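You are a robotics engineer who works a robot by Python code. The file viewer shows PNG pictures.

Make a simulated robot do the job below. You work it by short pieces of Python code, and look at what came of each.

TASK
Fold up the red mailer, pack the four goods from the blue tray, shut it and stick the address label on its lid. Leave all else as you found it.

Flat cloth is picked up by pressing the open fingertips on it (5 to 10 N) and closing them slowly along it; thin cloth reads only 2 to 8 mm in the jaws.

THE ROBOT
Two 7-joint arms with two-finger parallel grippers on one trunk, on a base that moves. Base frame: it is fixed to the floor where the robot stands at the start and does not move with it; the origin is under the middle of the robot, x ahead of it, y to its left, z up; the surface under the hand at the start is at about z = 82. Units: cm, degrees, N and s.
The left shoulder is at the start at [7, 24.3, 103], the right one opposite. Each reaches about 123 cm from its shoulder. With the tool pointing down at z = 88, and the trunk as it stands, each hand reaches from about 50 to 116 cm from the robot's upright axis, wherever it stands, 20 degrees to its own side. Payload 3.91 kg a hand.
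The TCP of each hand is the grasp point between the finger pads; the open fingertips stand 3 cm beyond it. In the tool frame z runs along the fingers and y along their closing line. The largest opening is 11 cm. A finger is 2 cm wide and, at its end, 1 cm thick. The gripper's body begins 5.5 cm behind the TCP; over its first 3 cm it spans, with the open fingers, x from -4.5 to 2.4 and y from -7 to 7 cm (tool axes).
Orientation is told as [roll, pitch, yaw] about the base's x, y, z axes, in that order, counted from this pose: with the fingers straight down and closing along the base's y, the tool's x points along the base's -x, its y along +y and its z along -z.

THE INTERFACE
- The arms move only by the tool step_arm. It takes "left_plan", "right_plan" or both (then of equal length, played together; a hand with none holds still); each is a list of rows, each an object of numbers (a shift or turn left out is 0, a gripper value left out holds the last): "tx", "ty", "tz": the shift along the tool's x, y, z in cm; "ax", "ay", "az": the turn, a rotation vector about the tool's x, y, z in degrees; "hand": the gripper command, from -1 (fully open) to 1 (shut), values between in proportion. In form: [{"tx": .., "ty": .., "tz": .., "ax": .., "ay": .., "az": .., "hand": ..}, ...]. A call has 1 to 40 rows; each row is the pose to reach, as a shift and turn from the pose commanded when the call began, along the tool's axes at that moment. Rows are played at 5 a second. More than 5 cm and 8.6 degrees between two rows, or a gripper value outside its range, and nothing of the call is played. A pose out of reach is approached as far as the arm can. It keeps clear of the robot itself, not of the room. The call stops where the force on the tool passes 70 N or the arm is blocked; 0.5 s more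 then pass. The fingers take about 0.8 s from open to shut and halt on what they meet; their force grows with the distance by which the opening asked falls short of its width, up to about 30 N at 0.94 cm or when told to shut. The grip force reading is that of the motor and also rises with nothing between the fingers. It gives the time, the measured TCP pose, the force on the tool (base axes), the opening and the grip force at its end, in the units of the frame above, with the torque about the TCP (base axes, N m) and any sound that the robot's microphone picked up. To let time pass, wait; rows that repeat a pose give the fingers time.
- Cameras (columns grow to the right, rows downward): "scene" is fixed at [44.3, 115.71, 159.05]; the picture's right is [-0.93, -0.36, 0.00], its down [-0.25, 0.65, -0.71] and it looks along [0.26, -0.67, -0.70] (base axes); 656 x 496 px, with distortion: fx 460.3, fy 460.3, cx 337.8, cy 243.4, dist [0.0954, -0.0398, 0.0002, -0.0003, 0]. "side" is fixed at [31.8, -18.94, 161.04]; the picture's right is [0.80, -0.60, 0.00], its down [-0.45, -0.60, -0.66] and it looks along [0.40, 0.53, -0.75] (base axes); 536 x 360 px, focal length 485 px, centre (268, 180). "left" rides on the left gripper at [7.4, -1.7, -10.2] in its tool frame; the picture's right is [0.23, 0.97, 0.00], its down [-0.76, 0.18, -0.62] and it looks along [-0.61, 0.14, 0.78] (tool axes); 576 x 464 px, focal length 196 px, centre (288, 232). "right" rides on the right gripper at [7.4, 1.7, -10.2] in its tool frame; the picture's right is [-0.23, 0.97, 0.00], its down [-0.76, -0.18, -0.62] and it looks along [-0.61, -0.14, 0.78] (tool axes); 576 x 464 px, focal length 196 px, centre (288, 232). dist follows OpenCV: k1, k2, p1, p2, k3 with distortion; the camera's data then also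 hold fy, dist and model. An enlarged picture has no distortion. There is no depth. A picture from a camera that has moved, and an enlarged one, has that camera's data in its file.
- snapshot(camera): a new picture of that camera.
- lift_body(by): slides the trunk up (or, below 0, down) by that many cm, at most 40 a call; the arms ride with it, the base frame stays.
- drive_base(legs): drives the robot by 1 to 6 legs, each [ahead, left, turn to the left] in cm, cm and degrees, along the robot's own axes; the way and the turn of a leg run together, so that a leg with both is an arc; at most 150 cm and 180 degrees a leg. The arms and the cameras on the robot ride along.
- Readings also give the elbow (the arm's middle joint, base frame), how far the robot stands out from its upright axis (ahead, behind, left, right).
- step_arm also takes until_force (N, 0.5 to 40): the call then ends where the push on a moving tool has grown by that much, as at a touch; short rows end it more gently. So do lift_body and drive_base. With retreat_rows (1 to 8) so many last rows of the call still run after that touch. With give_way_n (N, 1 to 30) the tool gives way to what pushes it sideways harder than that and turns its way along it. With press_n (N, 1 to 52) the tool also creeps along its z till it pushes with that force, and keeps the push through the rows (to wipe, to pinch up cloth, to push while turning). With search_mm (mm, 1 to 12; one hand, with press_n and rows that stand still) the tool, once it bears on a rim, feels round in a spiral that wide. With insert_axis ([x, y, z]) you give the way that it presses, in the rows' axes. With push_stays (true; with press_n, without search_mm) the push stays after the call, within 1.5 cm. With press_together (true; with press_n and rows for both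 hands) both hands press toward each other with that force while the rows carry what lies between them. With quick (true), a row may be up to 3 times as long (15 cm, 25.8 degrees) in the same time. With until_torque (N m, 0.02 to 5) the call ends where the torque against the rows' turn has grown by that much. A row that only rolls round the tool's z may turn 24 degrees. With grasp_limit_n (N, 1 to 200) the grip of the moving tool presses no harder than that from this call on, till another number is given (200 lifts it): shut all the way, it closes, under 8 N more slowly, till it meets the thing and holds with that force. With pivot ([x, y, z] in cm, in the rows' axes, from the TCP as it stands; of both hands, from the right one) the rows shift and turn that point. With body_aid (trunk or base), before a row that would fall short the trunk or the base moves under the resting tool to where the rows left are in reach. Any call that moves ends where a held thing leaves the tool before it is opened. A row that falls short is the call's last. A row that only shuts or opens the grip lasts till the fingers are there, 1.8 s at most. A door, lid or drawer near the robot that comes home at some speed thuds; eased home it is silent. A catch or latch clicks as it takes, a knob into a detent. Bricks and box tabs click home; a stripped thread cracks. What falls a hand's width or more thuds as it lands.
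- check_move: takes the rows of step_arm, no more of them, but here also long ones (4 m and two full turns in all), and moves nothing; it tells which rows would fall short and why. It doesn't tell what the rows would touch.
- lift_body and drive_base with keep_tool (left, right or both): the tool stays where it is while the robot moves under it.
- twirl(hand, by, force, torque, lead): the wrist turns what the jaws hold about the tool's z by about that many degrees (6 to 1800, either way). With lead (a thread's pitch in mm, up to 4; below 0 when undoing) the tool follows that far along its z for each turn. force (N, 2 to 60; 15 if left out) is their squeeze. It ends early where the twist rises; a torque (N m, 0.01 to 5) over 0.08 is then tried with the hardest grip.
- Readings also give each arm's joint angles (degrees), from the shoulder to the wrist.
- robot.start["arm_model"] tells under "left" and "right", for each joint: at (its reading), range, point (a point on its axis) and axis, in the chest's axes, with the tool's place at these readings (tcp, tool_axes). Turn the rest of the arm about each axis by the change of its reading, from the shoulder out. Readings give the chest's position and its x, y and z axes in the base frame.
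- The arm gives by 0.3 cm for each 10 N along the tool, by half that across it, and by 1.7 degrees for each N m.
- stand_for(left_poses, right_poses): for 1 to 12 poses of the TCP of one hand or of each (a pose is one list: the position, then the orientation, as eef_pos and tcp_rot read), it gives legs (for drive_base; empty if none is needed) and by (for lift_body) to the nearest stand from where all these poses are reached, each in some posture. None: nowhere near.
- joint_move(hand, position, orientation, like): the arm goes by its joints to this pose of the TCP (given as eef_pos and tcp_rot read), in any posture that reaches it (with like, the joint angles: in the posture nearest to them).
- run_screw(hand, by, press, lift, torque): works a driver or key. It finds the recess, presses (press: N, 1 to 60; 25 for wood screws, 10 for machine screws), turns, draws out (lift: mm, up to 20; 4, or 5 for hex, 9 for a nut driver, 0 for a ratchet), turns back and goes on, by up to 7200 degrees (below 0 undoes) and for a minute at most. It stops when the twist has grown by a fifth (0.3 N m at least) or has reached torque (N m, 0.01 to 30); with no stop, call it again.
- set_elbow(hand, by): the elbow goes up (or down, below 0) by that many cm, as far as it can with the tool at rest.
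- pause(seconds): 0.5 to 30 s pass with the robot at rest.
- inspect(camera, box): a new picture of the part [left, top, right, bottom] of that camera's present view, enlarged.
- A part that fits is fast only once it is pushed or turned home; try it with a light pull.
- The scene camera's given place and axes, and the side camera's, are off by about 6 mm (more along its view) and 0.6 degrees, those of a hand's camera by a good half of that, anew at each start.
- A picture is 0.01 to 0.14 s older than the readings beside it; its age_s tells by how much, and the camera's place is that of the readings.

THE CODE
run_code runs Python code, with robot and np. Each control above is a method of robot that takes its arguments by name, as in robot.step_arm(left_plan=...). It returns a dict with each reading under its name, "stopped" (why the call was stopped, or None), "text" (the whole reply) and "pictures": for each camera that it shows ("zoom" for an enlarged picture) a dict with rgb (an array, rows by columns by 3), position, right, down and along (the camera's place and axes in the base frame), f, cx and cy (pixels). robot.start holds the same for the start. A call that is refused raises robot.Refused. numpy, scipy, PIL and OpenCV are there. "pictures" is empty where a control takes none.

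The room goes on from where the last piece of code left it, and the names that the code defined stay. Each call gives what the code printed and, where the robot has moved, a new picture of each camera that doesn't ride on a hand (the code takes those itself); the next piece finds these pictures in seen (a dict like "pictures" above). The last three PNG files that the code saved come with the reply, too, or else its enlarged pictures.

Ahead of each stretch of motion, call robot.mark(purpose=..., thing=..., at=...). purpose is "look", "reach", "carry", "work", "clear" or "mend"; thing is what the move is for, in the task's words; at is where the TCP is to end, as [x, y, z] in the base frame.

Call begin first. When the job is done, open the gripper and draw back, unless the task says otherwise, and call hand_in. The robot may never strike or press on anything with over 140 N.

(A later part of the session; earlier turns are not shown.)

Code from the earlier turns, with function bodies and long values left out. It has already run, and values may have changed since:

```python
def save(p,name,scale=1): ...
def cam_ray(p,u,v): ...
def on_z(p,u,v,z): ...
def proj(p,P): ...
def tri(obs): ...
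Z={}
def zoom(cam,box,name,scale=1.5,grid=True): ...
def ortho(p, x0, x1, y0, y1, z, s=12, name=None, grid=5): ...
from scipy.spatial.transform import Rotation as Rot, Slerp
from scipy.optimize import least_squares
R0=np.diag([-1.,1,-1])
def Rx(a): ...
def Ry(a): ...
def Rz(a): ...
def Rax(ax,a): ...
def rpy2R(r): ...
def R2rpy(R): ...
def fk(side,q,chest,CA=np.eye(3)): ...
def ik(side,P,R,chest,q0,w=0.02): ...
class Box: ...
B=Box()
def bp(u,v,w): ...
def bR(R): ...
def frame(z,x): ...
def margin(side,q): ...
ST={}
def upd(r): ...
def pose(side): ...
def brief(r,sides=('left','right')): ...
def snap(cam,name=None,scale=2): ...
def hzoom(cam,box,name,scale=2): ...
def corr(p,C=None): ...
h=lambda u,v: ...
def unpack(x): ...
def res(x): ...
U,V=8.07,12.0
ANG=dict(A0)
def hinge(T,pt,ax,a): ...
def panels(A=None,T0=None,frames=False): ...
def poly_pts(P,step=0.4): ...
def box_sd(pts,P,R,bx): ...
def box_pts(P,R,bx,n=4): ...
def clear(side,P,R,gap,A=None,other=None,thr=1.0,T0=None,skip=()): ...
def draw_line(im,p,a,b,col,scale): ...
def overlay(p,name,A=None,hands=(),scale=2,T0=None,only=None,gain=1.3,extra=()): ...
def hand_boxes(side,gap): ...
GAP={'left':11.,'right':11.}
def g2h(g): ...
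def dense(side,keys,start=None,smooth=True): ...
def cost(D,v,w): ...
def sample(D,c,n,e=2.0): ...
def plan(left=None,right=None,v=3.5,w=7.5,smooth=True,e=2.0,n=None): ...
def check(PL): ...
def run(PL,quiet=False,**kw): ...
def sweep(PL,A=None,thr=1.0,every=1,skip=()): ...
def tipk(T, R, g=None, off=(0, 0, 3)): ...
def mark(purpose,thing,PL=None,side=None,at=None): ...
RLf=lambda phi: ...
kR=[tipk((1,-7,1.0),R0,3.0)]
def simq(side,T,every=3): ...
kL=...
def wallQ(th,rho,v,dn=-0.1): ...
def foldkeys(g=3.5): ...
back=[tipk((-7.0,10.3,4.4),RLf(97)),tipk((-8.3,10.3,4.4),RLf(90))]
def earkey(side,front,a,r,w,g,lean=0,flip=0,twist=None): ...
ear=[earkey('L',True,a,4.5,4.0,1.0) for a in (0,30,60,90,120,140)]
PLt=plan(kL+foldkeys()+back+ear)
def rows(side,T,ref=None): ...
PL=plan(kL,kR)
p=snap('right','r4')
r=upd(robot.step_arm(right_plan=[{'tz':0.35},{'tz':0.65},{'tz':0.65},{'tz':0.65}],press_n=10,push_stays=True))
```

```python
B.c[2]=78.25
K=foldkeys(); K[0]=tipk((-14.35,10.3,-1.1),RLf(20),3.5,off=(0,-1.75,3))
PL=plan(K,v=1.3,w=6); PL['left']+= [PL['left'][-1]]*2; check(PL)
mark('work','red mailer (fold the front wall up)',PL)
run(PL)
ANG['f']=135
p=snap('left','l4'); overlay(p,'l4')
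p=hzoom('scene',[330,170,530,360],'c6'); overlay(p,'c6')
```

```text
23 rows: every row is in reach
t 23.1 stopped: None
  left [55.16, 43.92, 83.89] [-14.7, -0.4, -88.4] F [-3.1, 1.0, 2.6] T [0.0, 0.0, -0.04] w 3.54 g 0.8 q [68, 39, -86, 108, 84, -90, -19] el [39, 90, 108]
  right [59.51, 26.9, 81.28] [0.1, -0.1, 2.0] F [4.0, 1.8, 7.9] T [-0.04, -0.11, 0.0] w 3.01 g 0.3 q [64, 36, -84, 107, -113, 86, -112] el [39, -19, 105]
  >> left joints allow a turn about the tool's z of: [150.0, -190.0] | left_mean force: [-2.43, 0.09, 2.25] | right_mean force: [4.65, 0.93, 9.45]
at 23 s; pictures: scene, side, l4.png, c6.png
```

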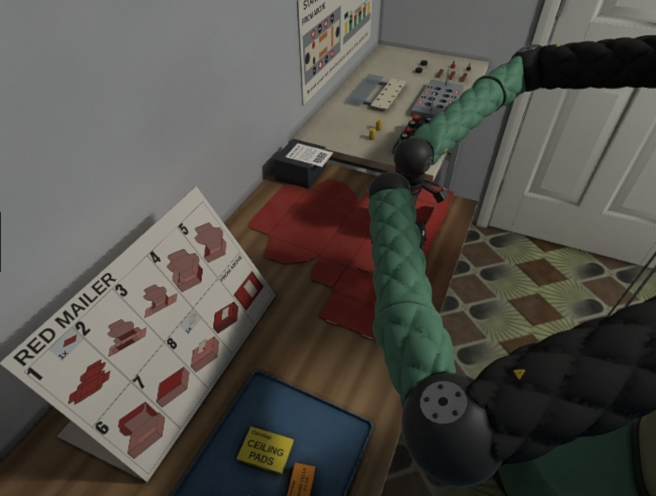

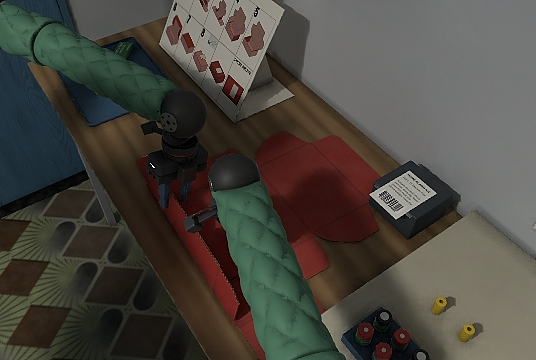

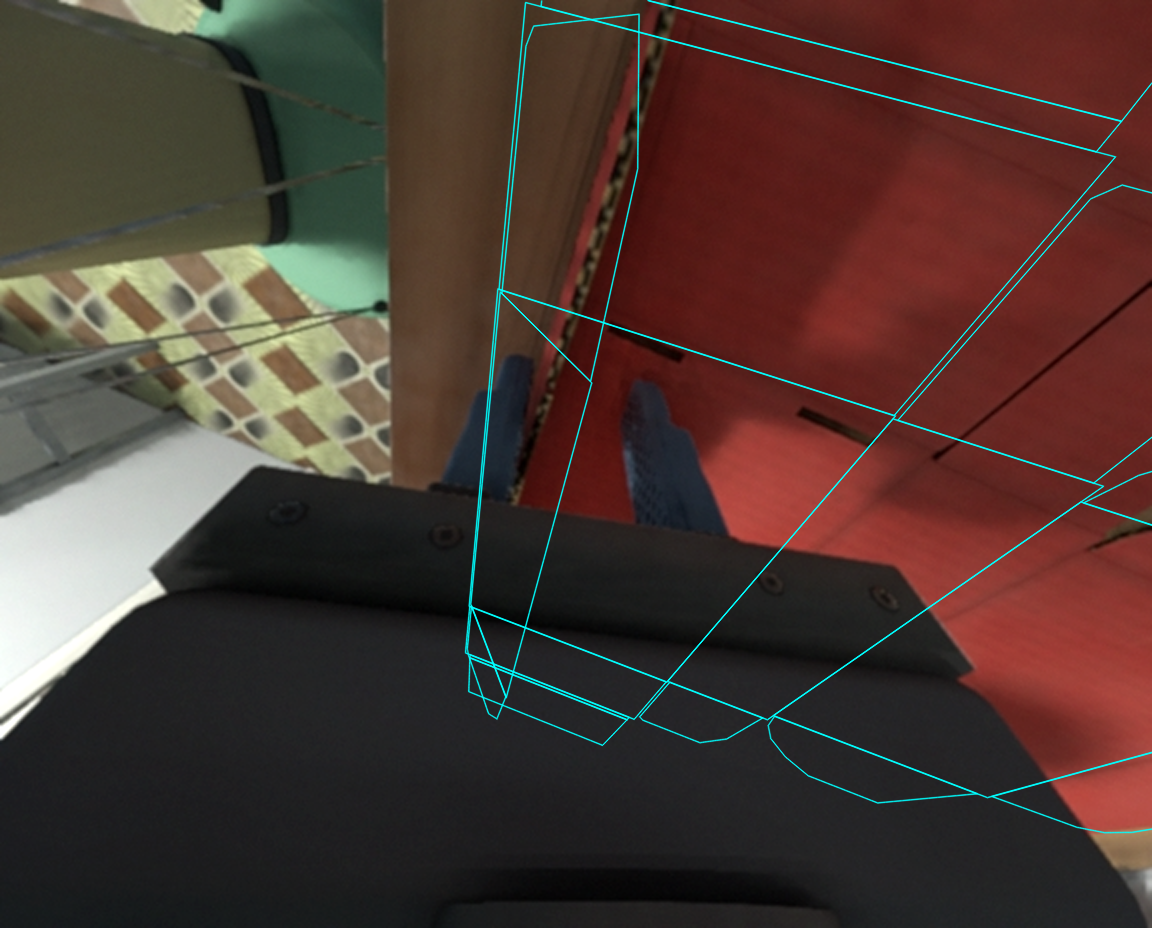

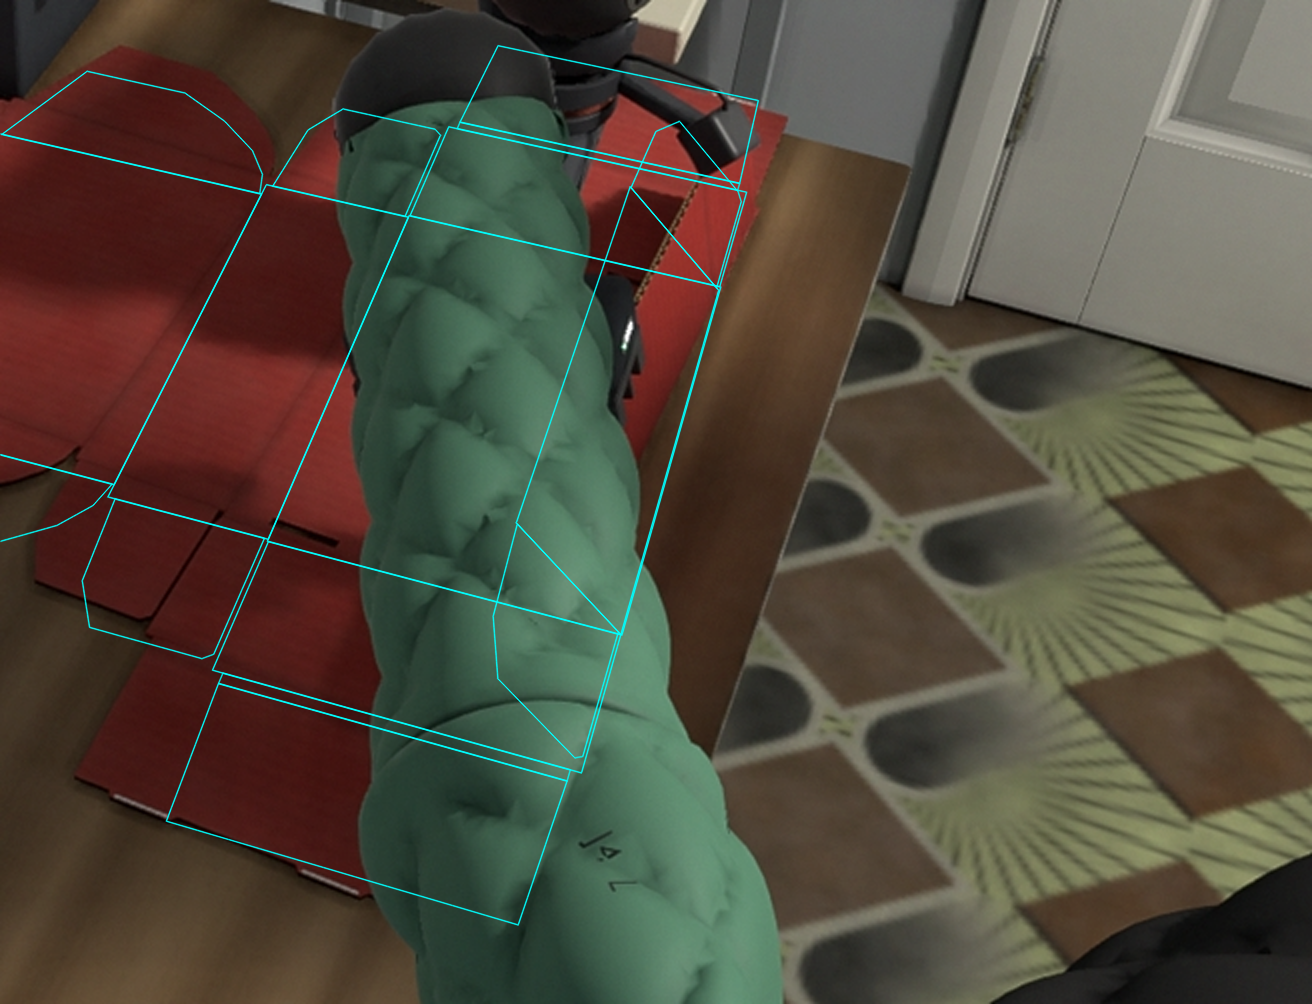

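```python
hzoom('side',[130,120,400,360],'s6'); hzoom('scene',[235,170,385,350],'c7'); snap('right','r5')
```

```text
at 23 s; pictures: s6.png, c7.png, r5.png
```

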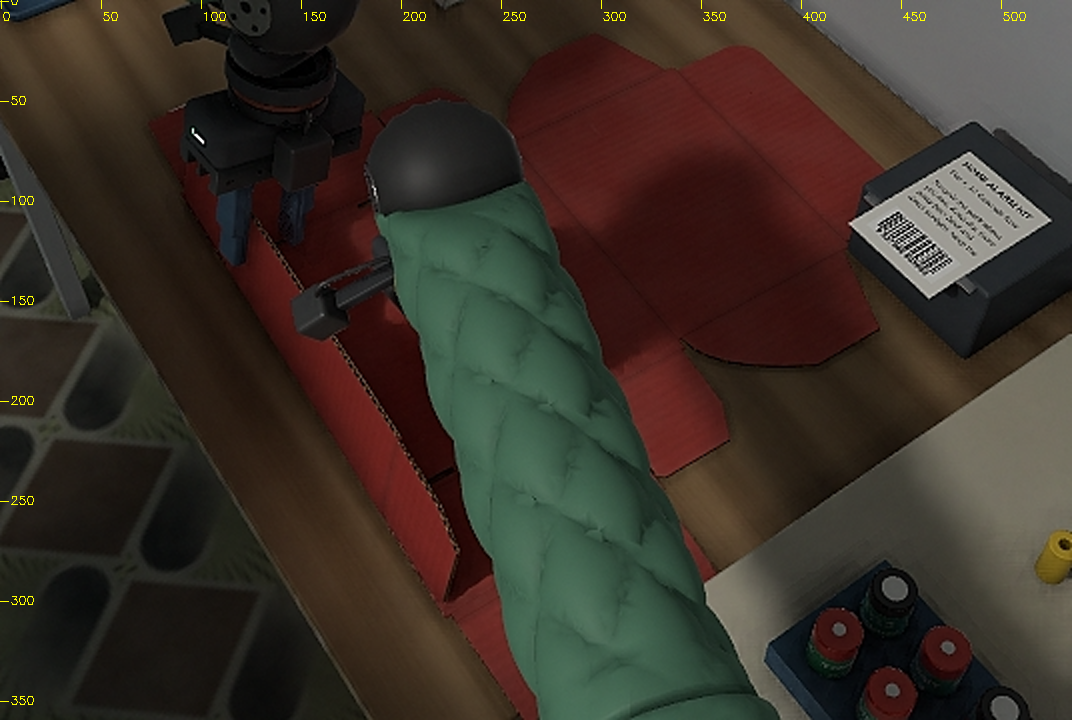

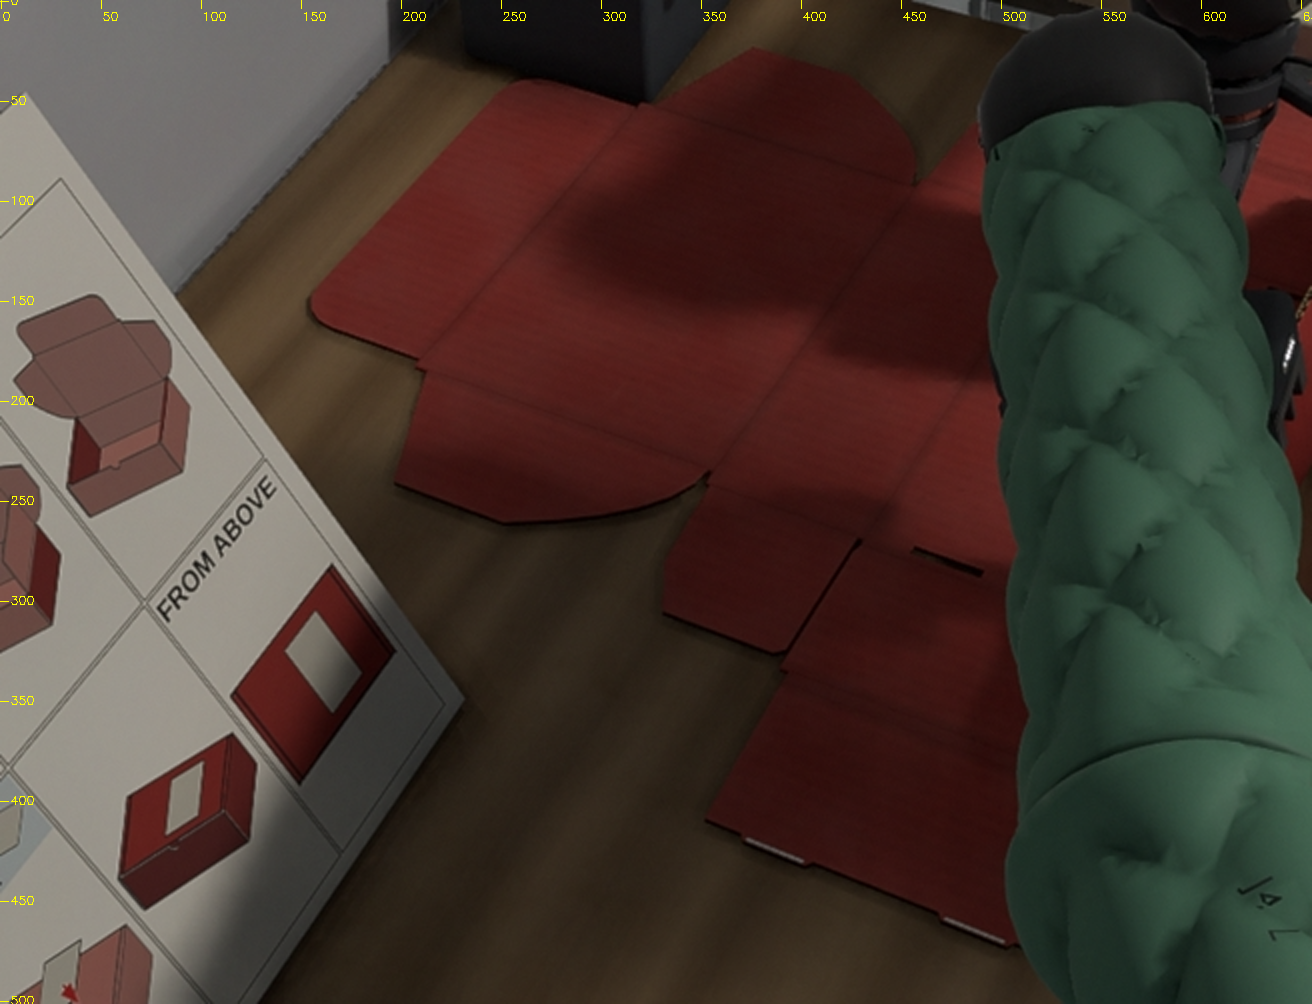

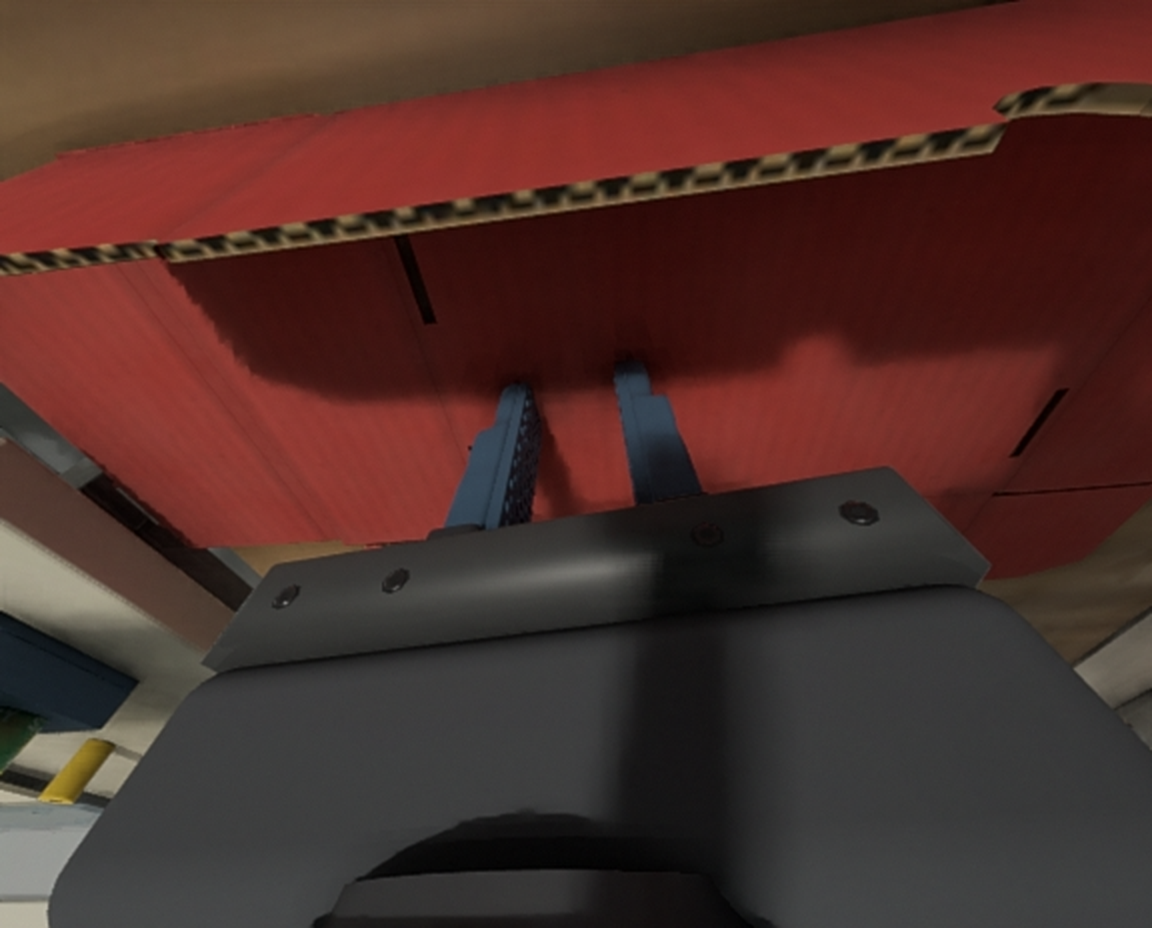

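```python
def loc(F,k,pt): 
    pt=list(pt)+[0]*(3-len(pt)); return F[k][0]@np.array(pt,float)+F[k][1]
def fit(obs,free=(),posefree=True,full=False,apply=True,prior=0.002):
    free=list(free); cc={k:corr(Z[k]) for k in {o[0] for o in obs}}
    def mk(x):
        A=dict(zip(free,x[6:])); d=x[:6]*([1,1,1,full,full,full] if posefree else [0]*6)
        return A,(Rz(B.yaw+d[2])@Ry(d[5])@Rx(d[4]),B.c+[d[0],d[1],d[3]])
    x0=np.r_[np.zeros(6),[ANG[k] for k in free]]
    def f(x):
        A,T0=mk(x); F,G=panels(A,T0,True); out=list((x-x0)*prior)
        for o in obs:
            k,u,v,pn,pt=o[:5]; q=cc[k]; sc=q['f']/100
            if len(o)==5:
                X=loc(F,pn,pt); out+=list((proj(q,X)[0]-h(u,v))*np.linalg.norm(X-q['position'])/q['f']*10)
            else:
                a=loc(F,pn,pt); b=loc(F,pn,o[5]); oo,d=cam_ray(q,*h(u,v)); n=np.cross(b-a,d); out.append((a-oo)@n/np.linalg.norm(n)*10)
        return np.array(out)
    s=least_squares(f,x0,loss='soft_l1',f_scale=1.5); A,T0=mk(s.x)
    print('pose',T0[1].round(2),round(B.yaw+s.x[2]*posefree,2),('roll,pitch',s.x[4:6].round(2)) if full else '',{k:round(v,1) for k,v in A.items()},'res mm',s.fun[len(x0):].round(1))
    if apply:
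        ANG.update(A)
        if posefree: B.c=T0[1].copy() if not full else B.c; B.yaw=B.yaw+s.x[2] if not full else B.yaw
    return A,T0
fit([('c7',860,540,'base',(8.07,11.87)),('c7',710,472,'lid',(15.76,11.05)),('c7',416,367,'lid',(31,11.05)),('c7',705,820,'s2L',(7.28,27.88)),('c7',395,483,'dL',(28,17.8)),('c7',915,183,'lid',(15.76,-11.05)),
     ('s6',681,340,'lid',(15.76,-11.05)),('s6',879,328,'dR',(28,-17.8)),('s6',595,34,'dL',(28,17.8)),('s6',149,124,'s2L',(-7.28,27.88)),('l4',935,459,'base',(8.07,11.87)),('r5',995,494,'base',(8.07,11.87)),
     ('r5',165,262,'f',(-15.47,-11.87)),('r5',992,153,'f',(-15.47,-11.87),(-15.47,11.87)),('s6',258,218,'f',(-15.47,-11.87),(-15.47,11.87))],['f'])
print('holder foot before/after',on_z(corr(Z['s3']),*h(522,645),78.1).round(2),on_z(corr(Z['s6']),*h(966,357),78.1).round(2),on_z(corr(Z['c2']),*h(645,365),78.1).round(2),on_z(corr(Z['c7']),*h(648,103),78.1).round(2))
overlay(Z['s6'],'ov1')
```

```text
pose [59.34 33.68 78.25] -4.43  {'f': np.float64(106.0)} res mm [ 1.2 -1.3  1.  -1.5  0.2 -1.1  1.9 -2.  -0.6 -1.3 -0.4  0.  -0.2 -0.7
  1.5  0.4 -0.4 -2.  -1.6 -0.8  0.2  0.8  2.1  1.5  1.7 -0.2  0.4  1.8]
holder foot before/after [88.75  8.56 78.1 ] [88.9   8.66 78.1 ] [89.25 20.27 78.1 ] [89.16 20.23 78.1 ]
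at 23 s; pictures: ov1.png
```

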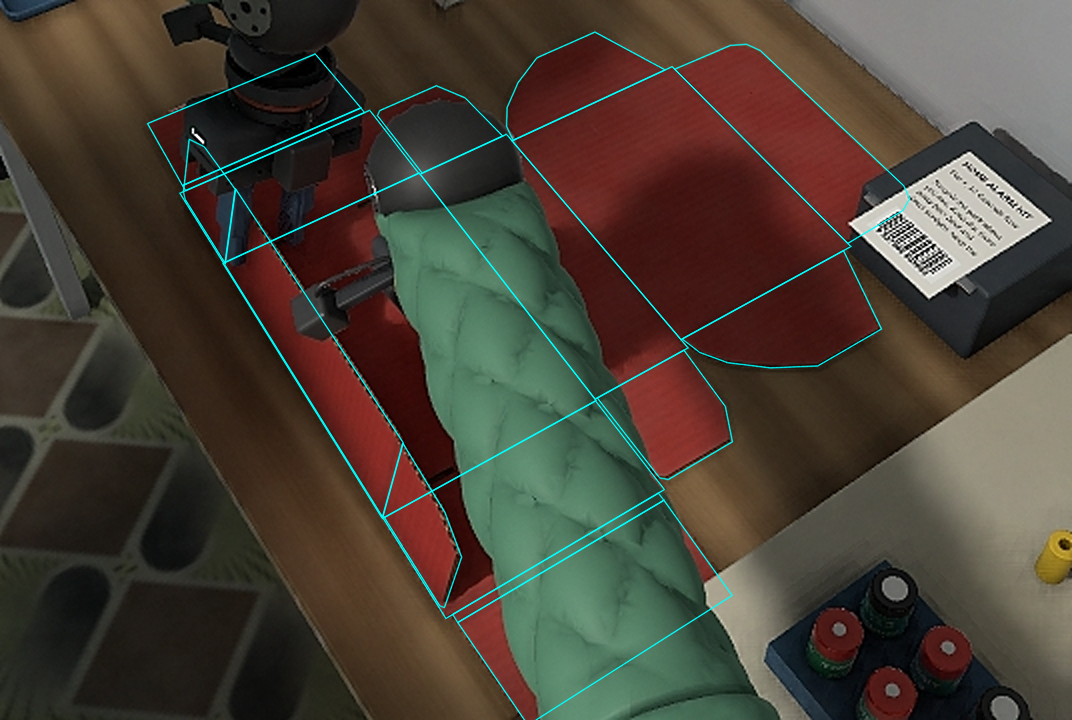

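```python
def tobox(P): return Rz(-B.yaw)@(np.array(P)-B.c)
P,R=pose('left'); print('outer pad tip',tobox(P+R@[0,-1.77,3]).round(2),'outer pad at wall top',tobox(P+R@[0,-1.77,-1]).round(2), 'wall',wallQ(106,3.4,10,-.14).round(2),wallQ(106,7.4,10,-.14).round(2))
vL=tobox(P)[1]; print(vL)
def wk(th,g,rho=3.4,v=None): return tipk(wallQ(th,rho,vL if v is None else v,0),RLf(th),g)
PL1=plan([wk(104,0.9)],v=0.5,w=3); PL1['left'].append((*PL1['left'][-1][:2],0.0))
PLt=plan([wk(104,0.9)]+[wk(t,0) for t in (115,125,135)]); check(PLt); simq('left',PLt['left']); sweep({'left':PLt['left'][-1:]*2},A={'f':135})
```

```text
outer pad tip [-7.42  9.61  3.19] outer pad at wall top [-6.41  9.74  7.06] wall [-7.27 10.    3.23] [-6.16 10.    7.07]
9.884994465329326
8 rows: every row is in reach
0 [ 67.  38. -87. 108.  83. -90. -21.] 0.0 25 [ 39.  89. 108.]
3 [ 67.  36. -87. 102.  93. -96. -28.] 0.01 19 [ 40.  87. 108.]
6 [  66.   31.  -87.   90.  105. -105.  -33.] 0.01 10 [ 42.  83. 106.]
7 [  66.   31.  -87.   89.  107. -107.  -33.] 0.0 8 [ 42.  83. 106.]
0 left ['tip+1/f:-0.1', 'fin+1/f:-0.1', 'tip-1/f:0.1', 'fin-1/f:0.1', 'tip+1/eFL:1.0', 'fin+1/eFL:0.9', 'tip-1/eFL:1.0', 'fin-1/eFL:0.9']
1 left ['tip+1/f:-0.1', 'fin+1/f:-0.1', 'tip-1/f:0.1', 'fin-1/f:0.1', 'tip+1/eFL:1.0', 'fin+1/eFL:0.9', 'tip-1/eFL:1.0', 'fin-1/eFL:0.9']
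at 23 s; pictures: scene, side
```

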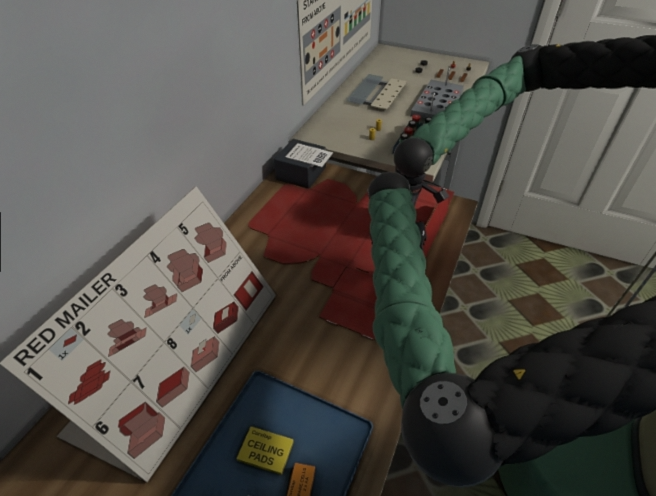

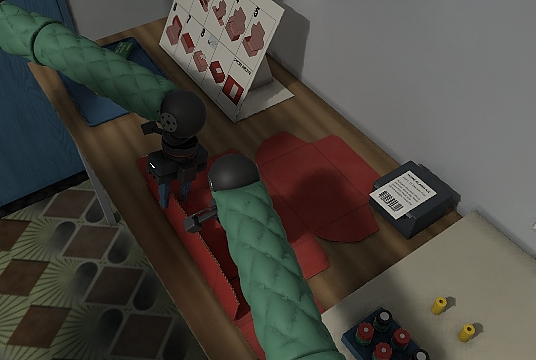

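```python
PL1=plan([wk(104,0.8)],v=0.55,w=3,e=1); PL1['left']+=[(*PL1['left'][-1][:2],0.0)]*2
mark('work','red mailer (crease the front wall)',at=wk(135,0)[0])
run(PL1,grasp_limit_n=18)
PL=plan([wk(t,0) for t in (114,125,135)],v=1.0,w=5); PL['left']+=[PL['left'][-1]]*2
run(PL)
ANG['f']=135
p=hzoom('side',[130,120,400,360],'s7'); overlay(p,'s7'); p=snap('left','l5'); overlay(p,'l5')
```

```text
t 25.3 stopped: None
  left [53.64, 44.15, 84.43] [-13.6, 0.1, -94.5] F [-0.9, -0.3, 2.2] T [-0.38, -0.1, -0.01] w 0.27 g 18.4 q [69, 39, -88, 111, 83, -91, -23] el [38, 90, 109]
  right [59.51, 26.9, 81.28] [0.1, -0.1, 2.0] F [3.8, 0.2, 9.8] T [-0.06, -0.08, 0.02] w 3.01 g 0.0 q [64, 36, -84, 107, -113, 86, -112] el [39, -19, 105]
  >> left joints allow a turn about the tool's z of: [140.0, -200.0] | left_mean force: [-0.92, 0.27, 0.75] | right_mean force: [3.92, 0.91, 9.42]
t 27.6 stopped: None
  left [56.68, 43.88, 82.59] [-45.5, -0.2, -94.1] F [-2.7, 2.5, 2.1] T [-0.14, -0.08, 0.12] w 0.27 g 18.1 q [70, 31, -91, 90, 110, -104, -32] el [42, 84, 108]
  right [59.37, 26.82, 81.26] [0.0, 0.0, 2.0] F [1.9, -1.3, 9.8] T [-0.09, -0.04, 0.03] w 3.01 g 0.0 q [64, 36, -84, 107, -113, 86, -111] el [39, -19, 105]
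  >> left joints allow a turn about the tool's z of: [140.0, -230.0] | left_mean force: [-2.41, 1.93, 2.37] | right_mean force: [1.49, -1.74, 10.84]
at 28 s; pictures: scene, side, s7.png, l5.png
```

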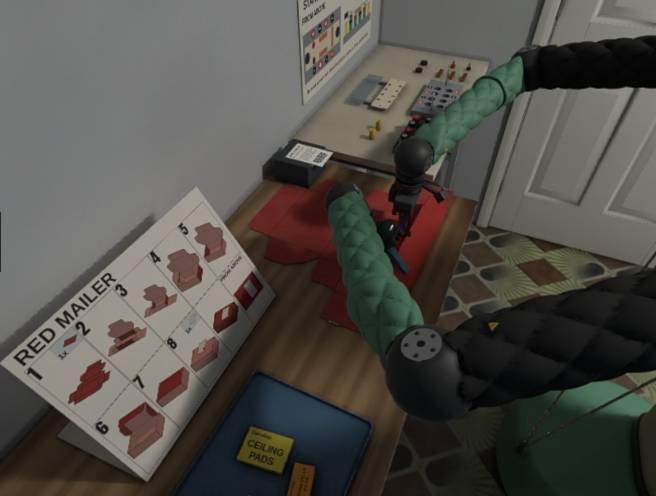

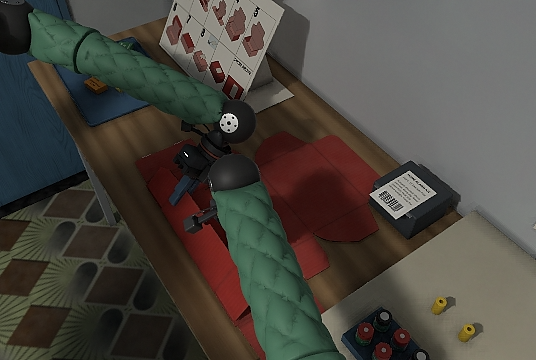

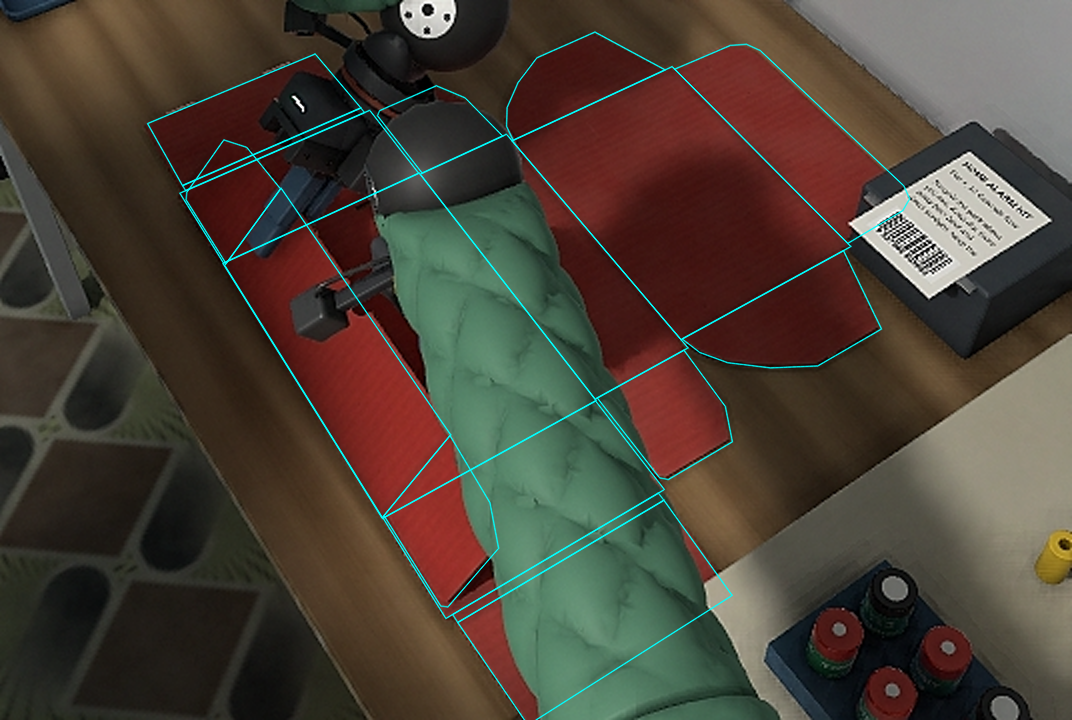

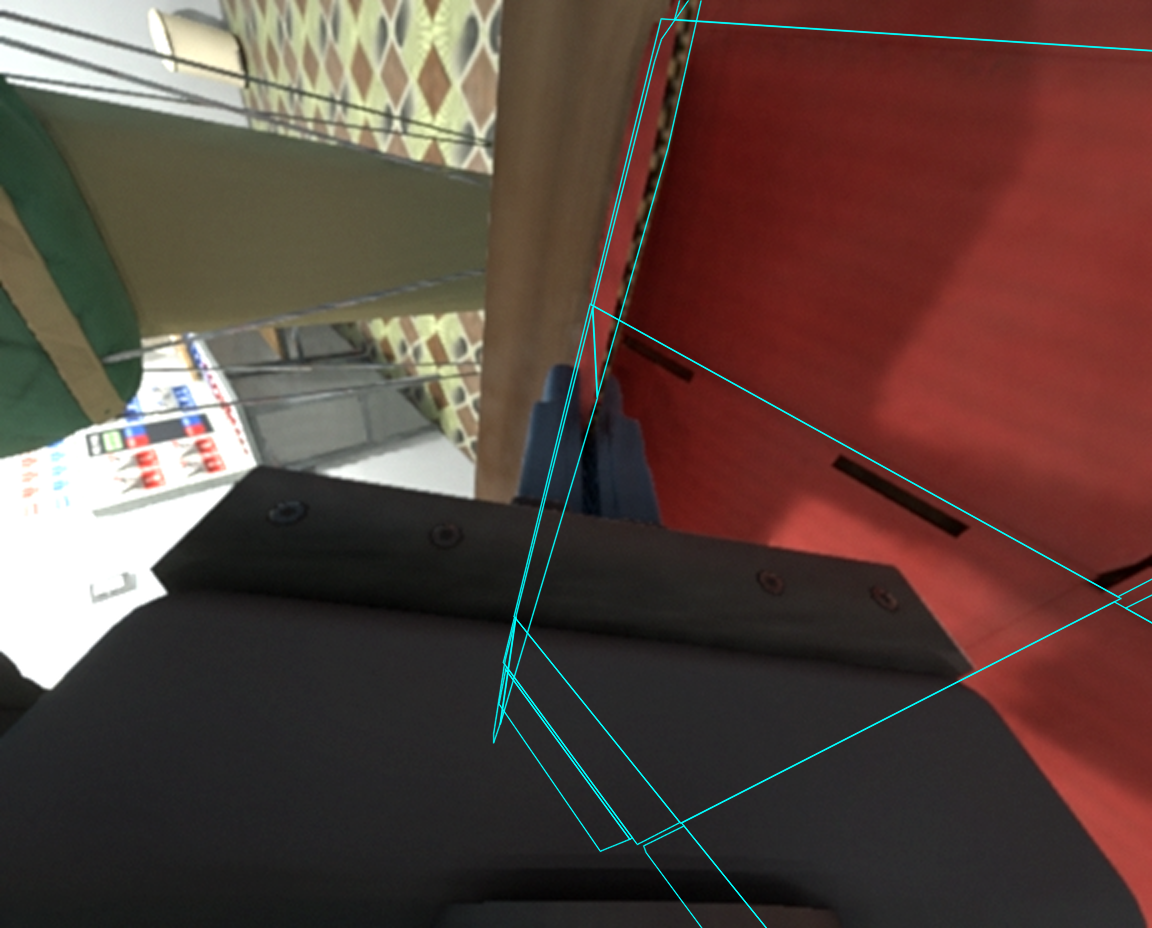

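```python
def hingeM(r,side,pt,ax):
    F=np.array(r.get(side+'_mean force',r[side+'_contact_force'])); T=np.array(r[side+'_torque'])
    return float((T+np.cross((np.array(r[side+'_eef_pos'])-pt)/100,F))@ax)
PL=plan([wk(t,0) for t in (120,105,90)],v=1.2,w=7); PL['left']+=[(*PL['left'][-1][:2],g) for g in (1.2,2.4,2.4)]
mark('work','red mailer (set the front wall upright)',PL)
r=run(PL); print(hingeM(r,'left',bp(-U,0,0),Rz(B.yaw)@[0,1,0]))
ANG['f']=90
p=hzoom('side',[130,120,400,360],'s7'); overlay(p,'s7'); p=snap('left','l5'); overlay(p,'l5')
```

```text
t 30.5 stopped: None
  left [51.94, 43.9, 84.74] [0.0, 0.3, -94.6] F [-1.7, 0.2, 0.8] T [-0.01, 0.01, 0.02] w 2.39 g 0.4 q [72, 42, -94, 119, 70, -83, -16] el [38, 92, 112]
  right [59.36, 26.85, 81.26] [-0.1, 0.0, 2.0] F [3.0, -1.1, 8.2] T [-0.05, -0.09, 0.08] w 3.01 g 0.1 q [64, 36, -84, 107, -113, 86, -112] el [39, -19, 105]
  >> left joints allow a turn about the tool's z of: [160.0, -200.0] | left_mean force: [-0.62, -0.14, -0.28] | right_mean force: [-0.94, -1.87, 10.85]
  off left [-0.12 -0.26  0.17] 0.3
-0.03049076991636204
at 31 s; pictures: scene, side, s7.png, l5.png
```

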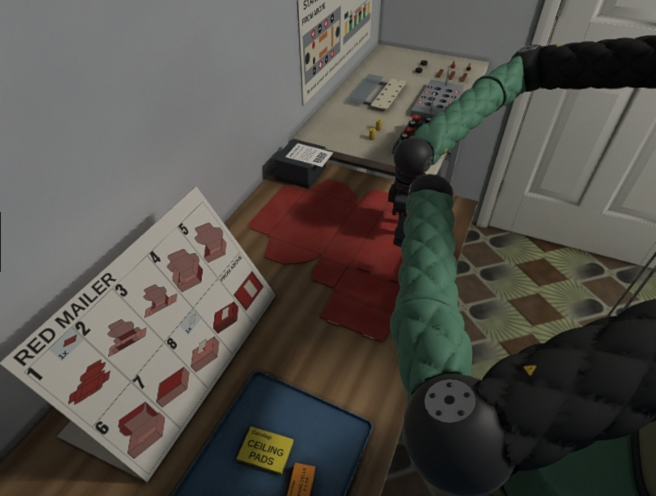

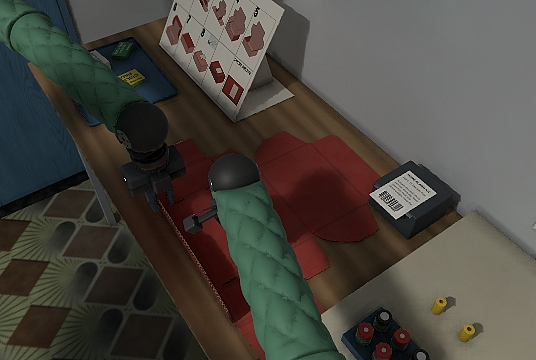

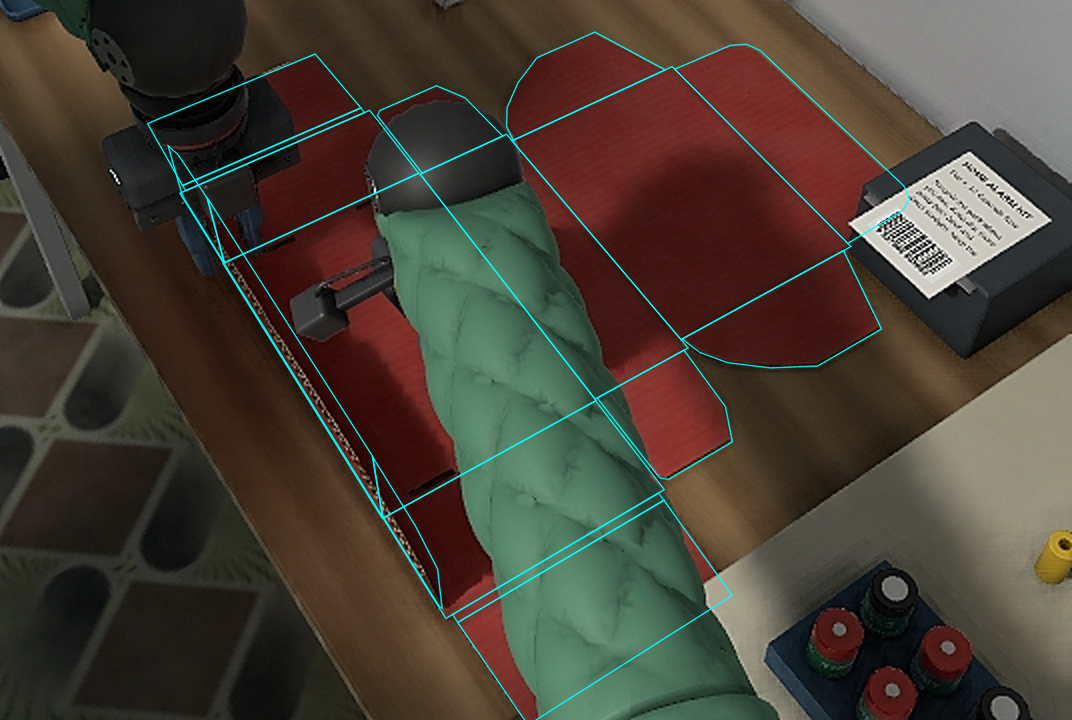

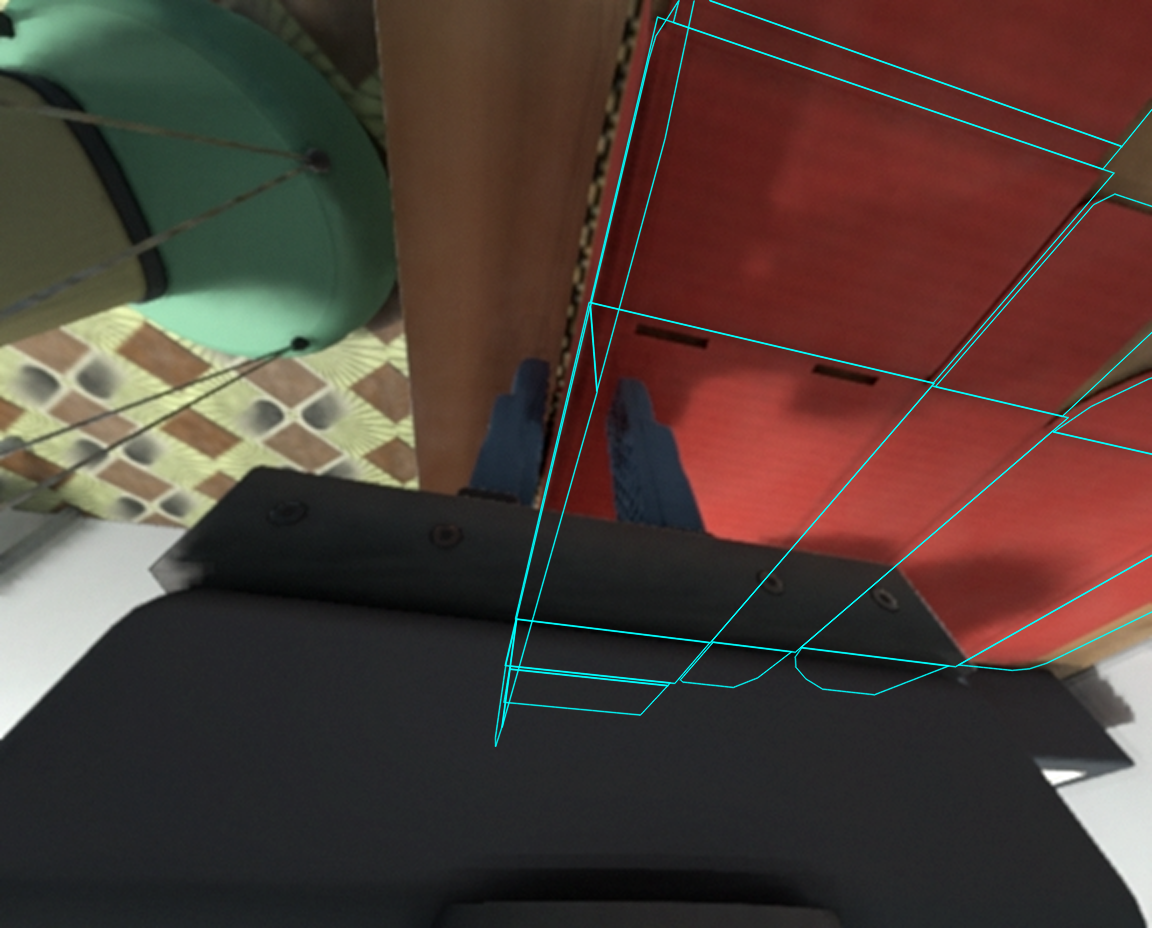

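```python
_rows=rows
def cmdref(side):
    P,R=pose(side); F=np.array(ST.get(side+'_contact_force'))
    if np.linalg.norm(F)<3: return P,R
    f=R.T@F; return P-R@(f*[0.015,0.015,0.03]),R
def rows(side,T,ref=None): return _rows(side,T,ref or cmdref(side))
ANG['f']=80
NEW=(np.array([56.0,39.0,78.25]),0.0); OLD=(B.c.copy(),B.yaw)
kR=[tipk((0.7,-6.6,1.0),Rz(6)@R0,3.5),tipk((1.8,-5.4,1.2),Rz(1)@R0,7.5),tipk((2.2,-5,0.5),R0,8.0)]
k1=tipk((-9.3,9.7,7.5),RLf(90),4.0); k2=tipk((-10,10.5,9.3),RLf(90),4.0)
B.c,B.yaw=NEW; k3=tipk((-10.3,8.5,9.3),RLf(88),4.0); kdrag=tipk((2.2,-5,0.5),R0,8.0); B.c,B.yaw=OLD[0].copy(),OLD[1]
PL=plan([k1,k2,k3],kR,v=2.0); check(PL); sweep(PL,every=2,thr=0.3)
mark('reach','red mailer (wider hold on the base)',PL,'right'); run(PL)
Pr,Rr=pose('right')
T=plan(right=[(np.r_[kdrag[0][:2],Pr[2]],kdrag[1])],v=0.9,w=2)['right']
rw=[{'tz':0.3}]+[{'tz':0.45}]*4+[{**x,'tz':x['tz']+0.45} for x in _rows('right',T)]; rw+=[rw[-1]]
mark('carry','red mailer (slide it clear of the label holder)',at=kdrag[0]-[0,0,0.45])
r=upd(robot.step_arm(right_plan=rw,press_n=14,push_stays=True)); brief(r)
B.c,B.yaw=NEW[0].copy(),NEW[1]
p=hzoom('side',[100,110,400,360],'s8'); overlay(p,'s8'); p=snap('left','l6'); overlay(p,'l6'); p=snap('right','r6'); overlay(p,'r6')
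```

```text
8 rows: every row is in reach
0 right ['tip+1/base:0.3', 'tip-1/base:0.3']
t 33.1 stopped: None
  left [45.59, 47.55, 90.33] [1.9, -0.1, -90.0] F [-0.2, 0.3, -0.2] T [-0.01, 0.0, 0.01] w 3.97 g 0.0 q [74, 48, -92, 131, 70, -86, -7] el [35, 96, 114]
  right [61.13, 28.53, 81.66] [0.0, 0.0, -4.5] F [0.3, 0.4, -0.4] T [0.0, 0.05, 0.02] w 7.91 g 0.2 q [64, 34, -84, 104, -113, 87, -106] el [40, -17, 105]
  >> left joints allow a turn about the tool's z of: [170.0, -190.0] | right joints allow a turn about the tool's z of: [300.0, -70.0]
t 36.3 stopped: None
  left [45.58, 47.55, 90.33] [1.9, -0.1, -90.0] F [-0.2, 0.0, -0.4] T [0.01, 0.01, -0.01] w 3.97 g 0.1 q [74, 48, -92, 130, 70, -86, -7] el [35, 96, 114]
  right [58.33, 33.97, 81.31] [0.1, -0.2, 0.0] F [2.9, -5.8, 14.6] T [-0.22, -0.04, 0.1] w 7.94 g 0.7 q [64, 30, -85, 105, -114, 88, -105] el [41, -14, 104]
  >> right joints allow a turn about the tool's z of: [300.0, -70.0]
at 36 s; pictures: scene, side, s8.png, l6.png, r6.png
```

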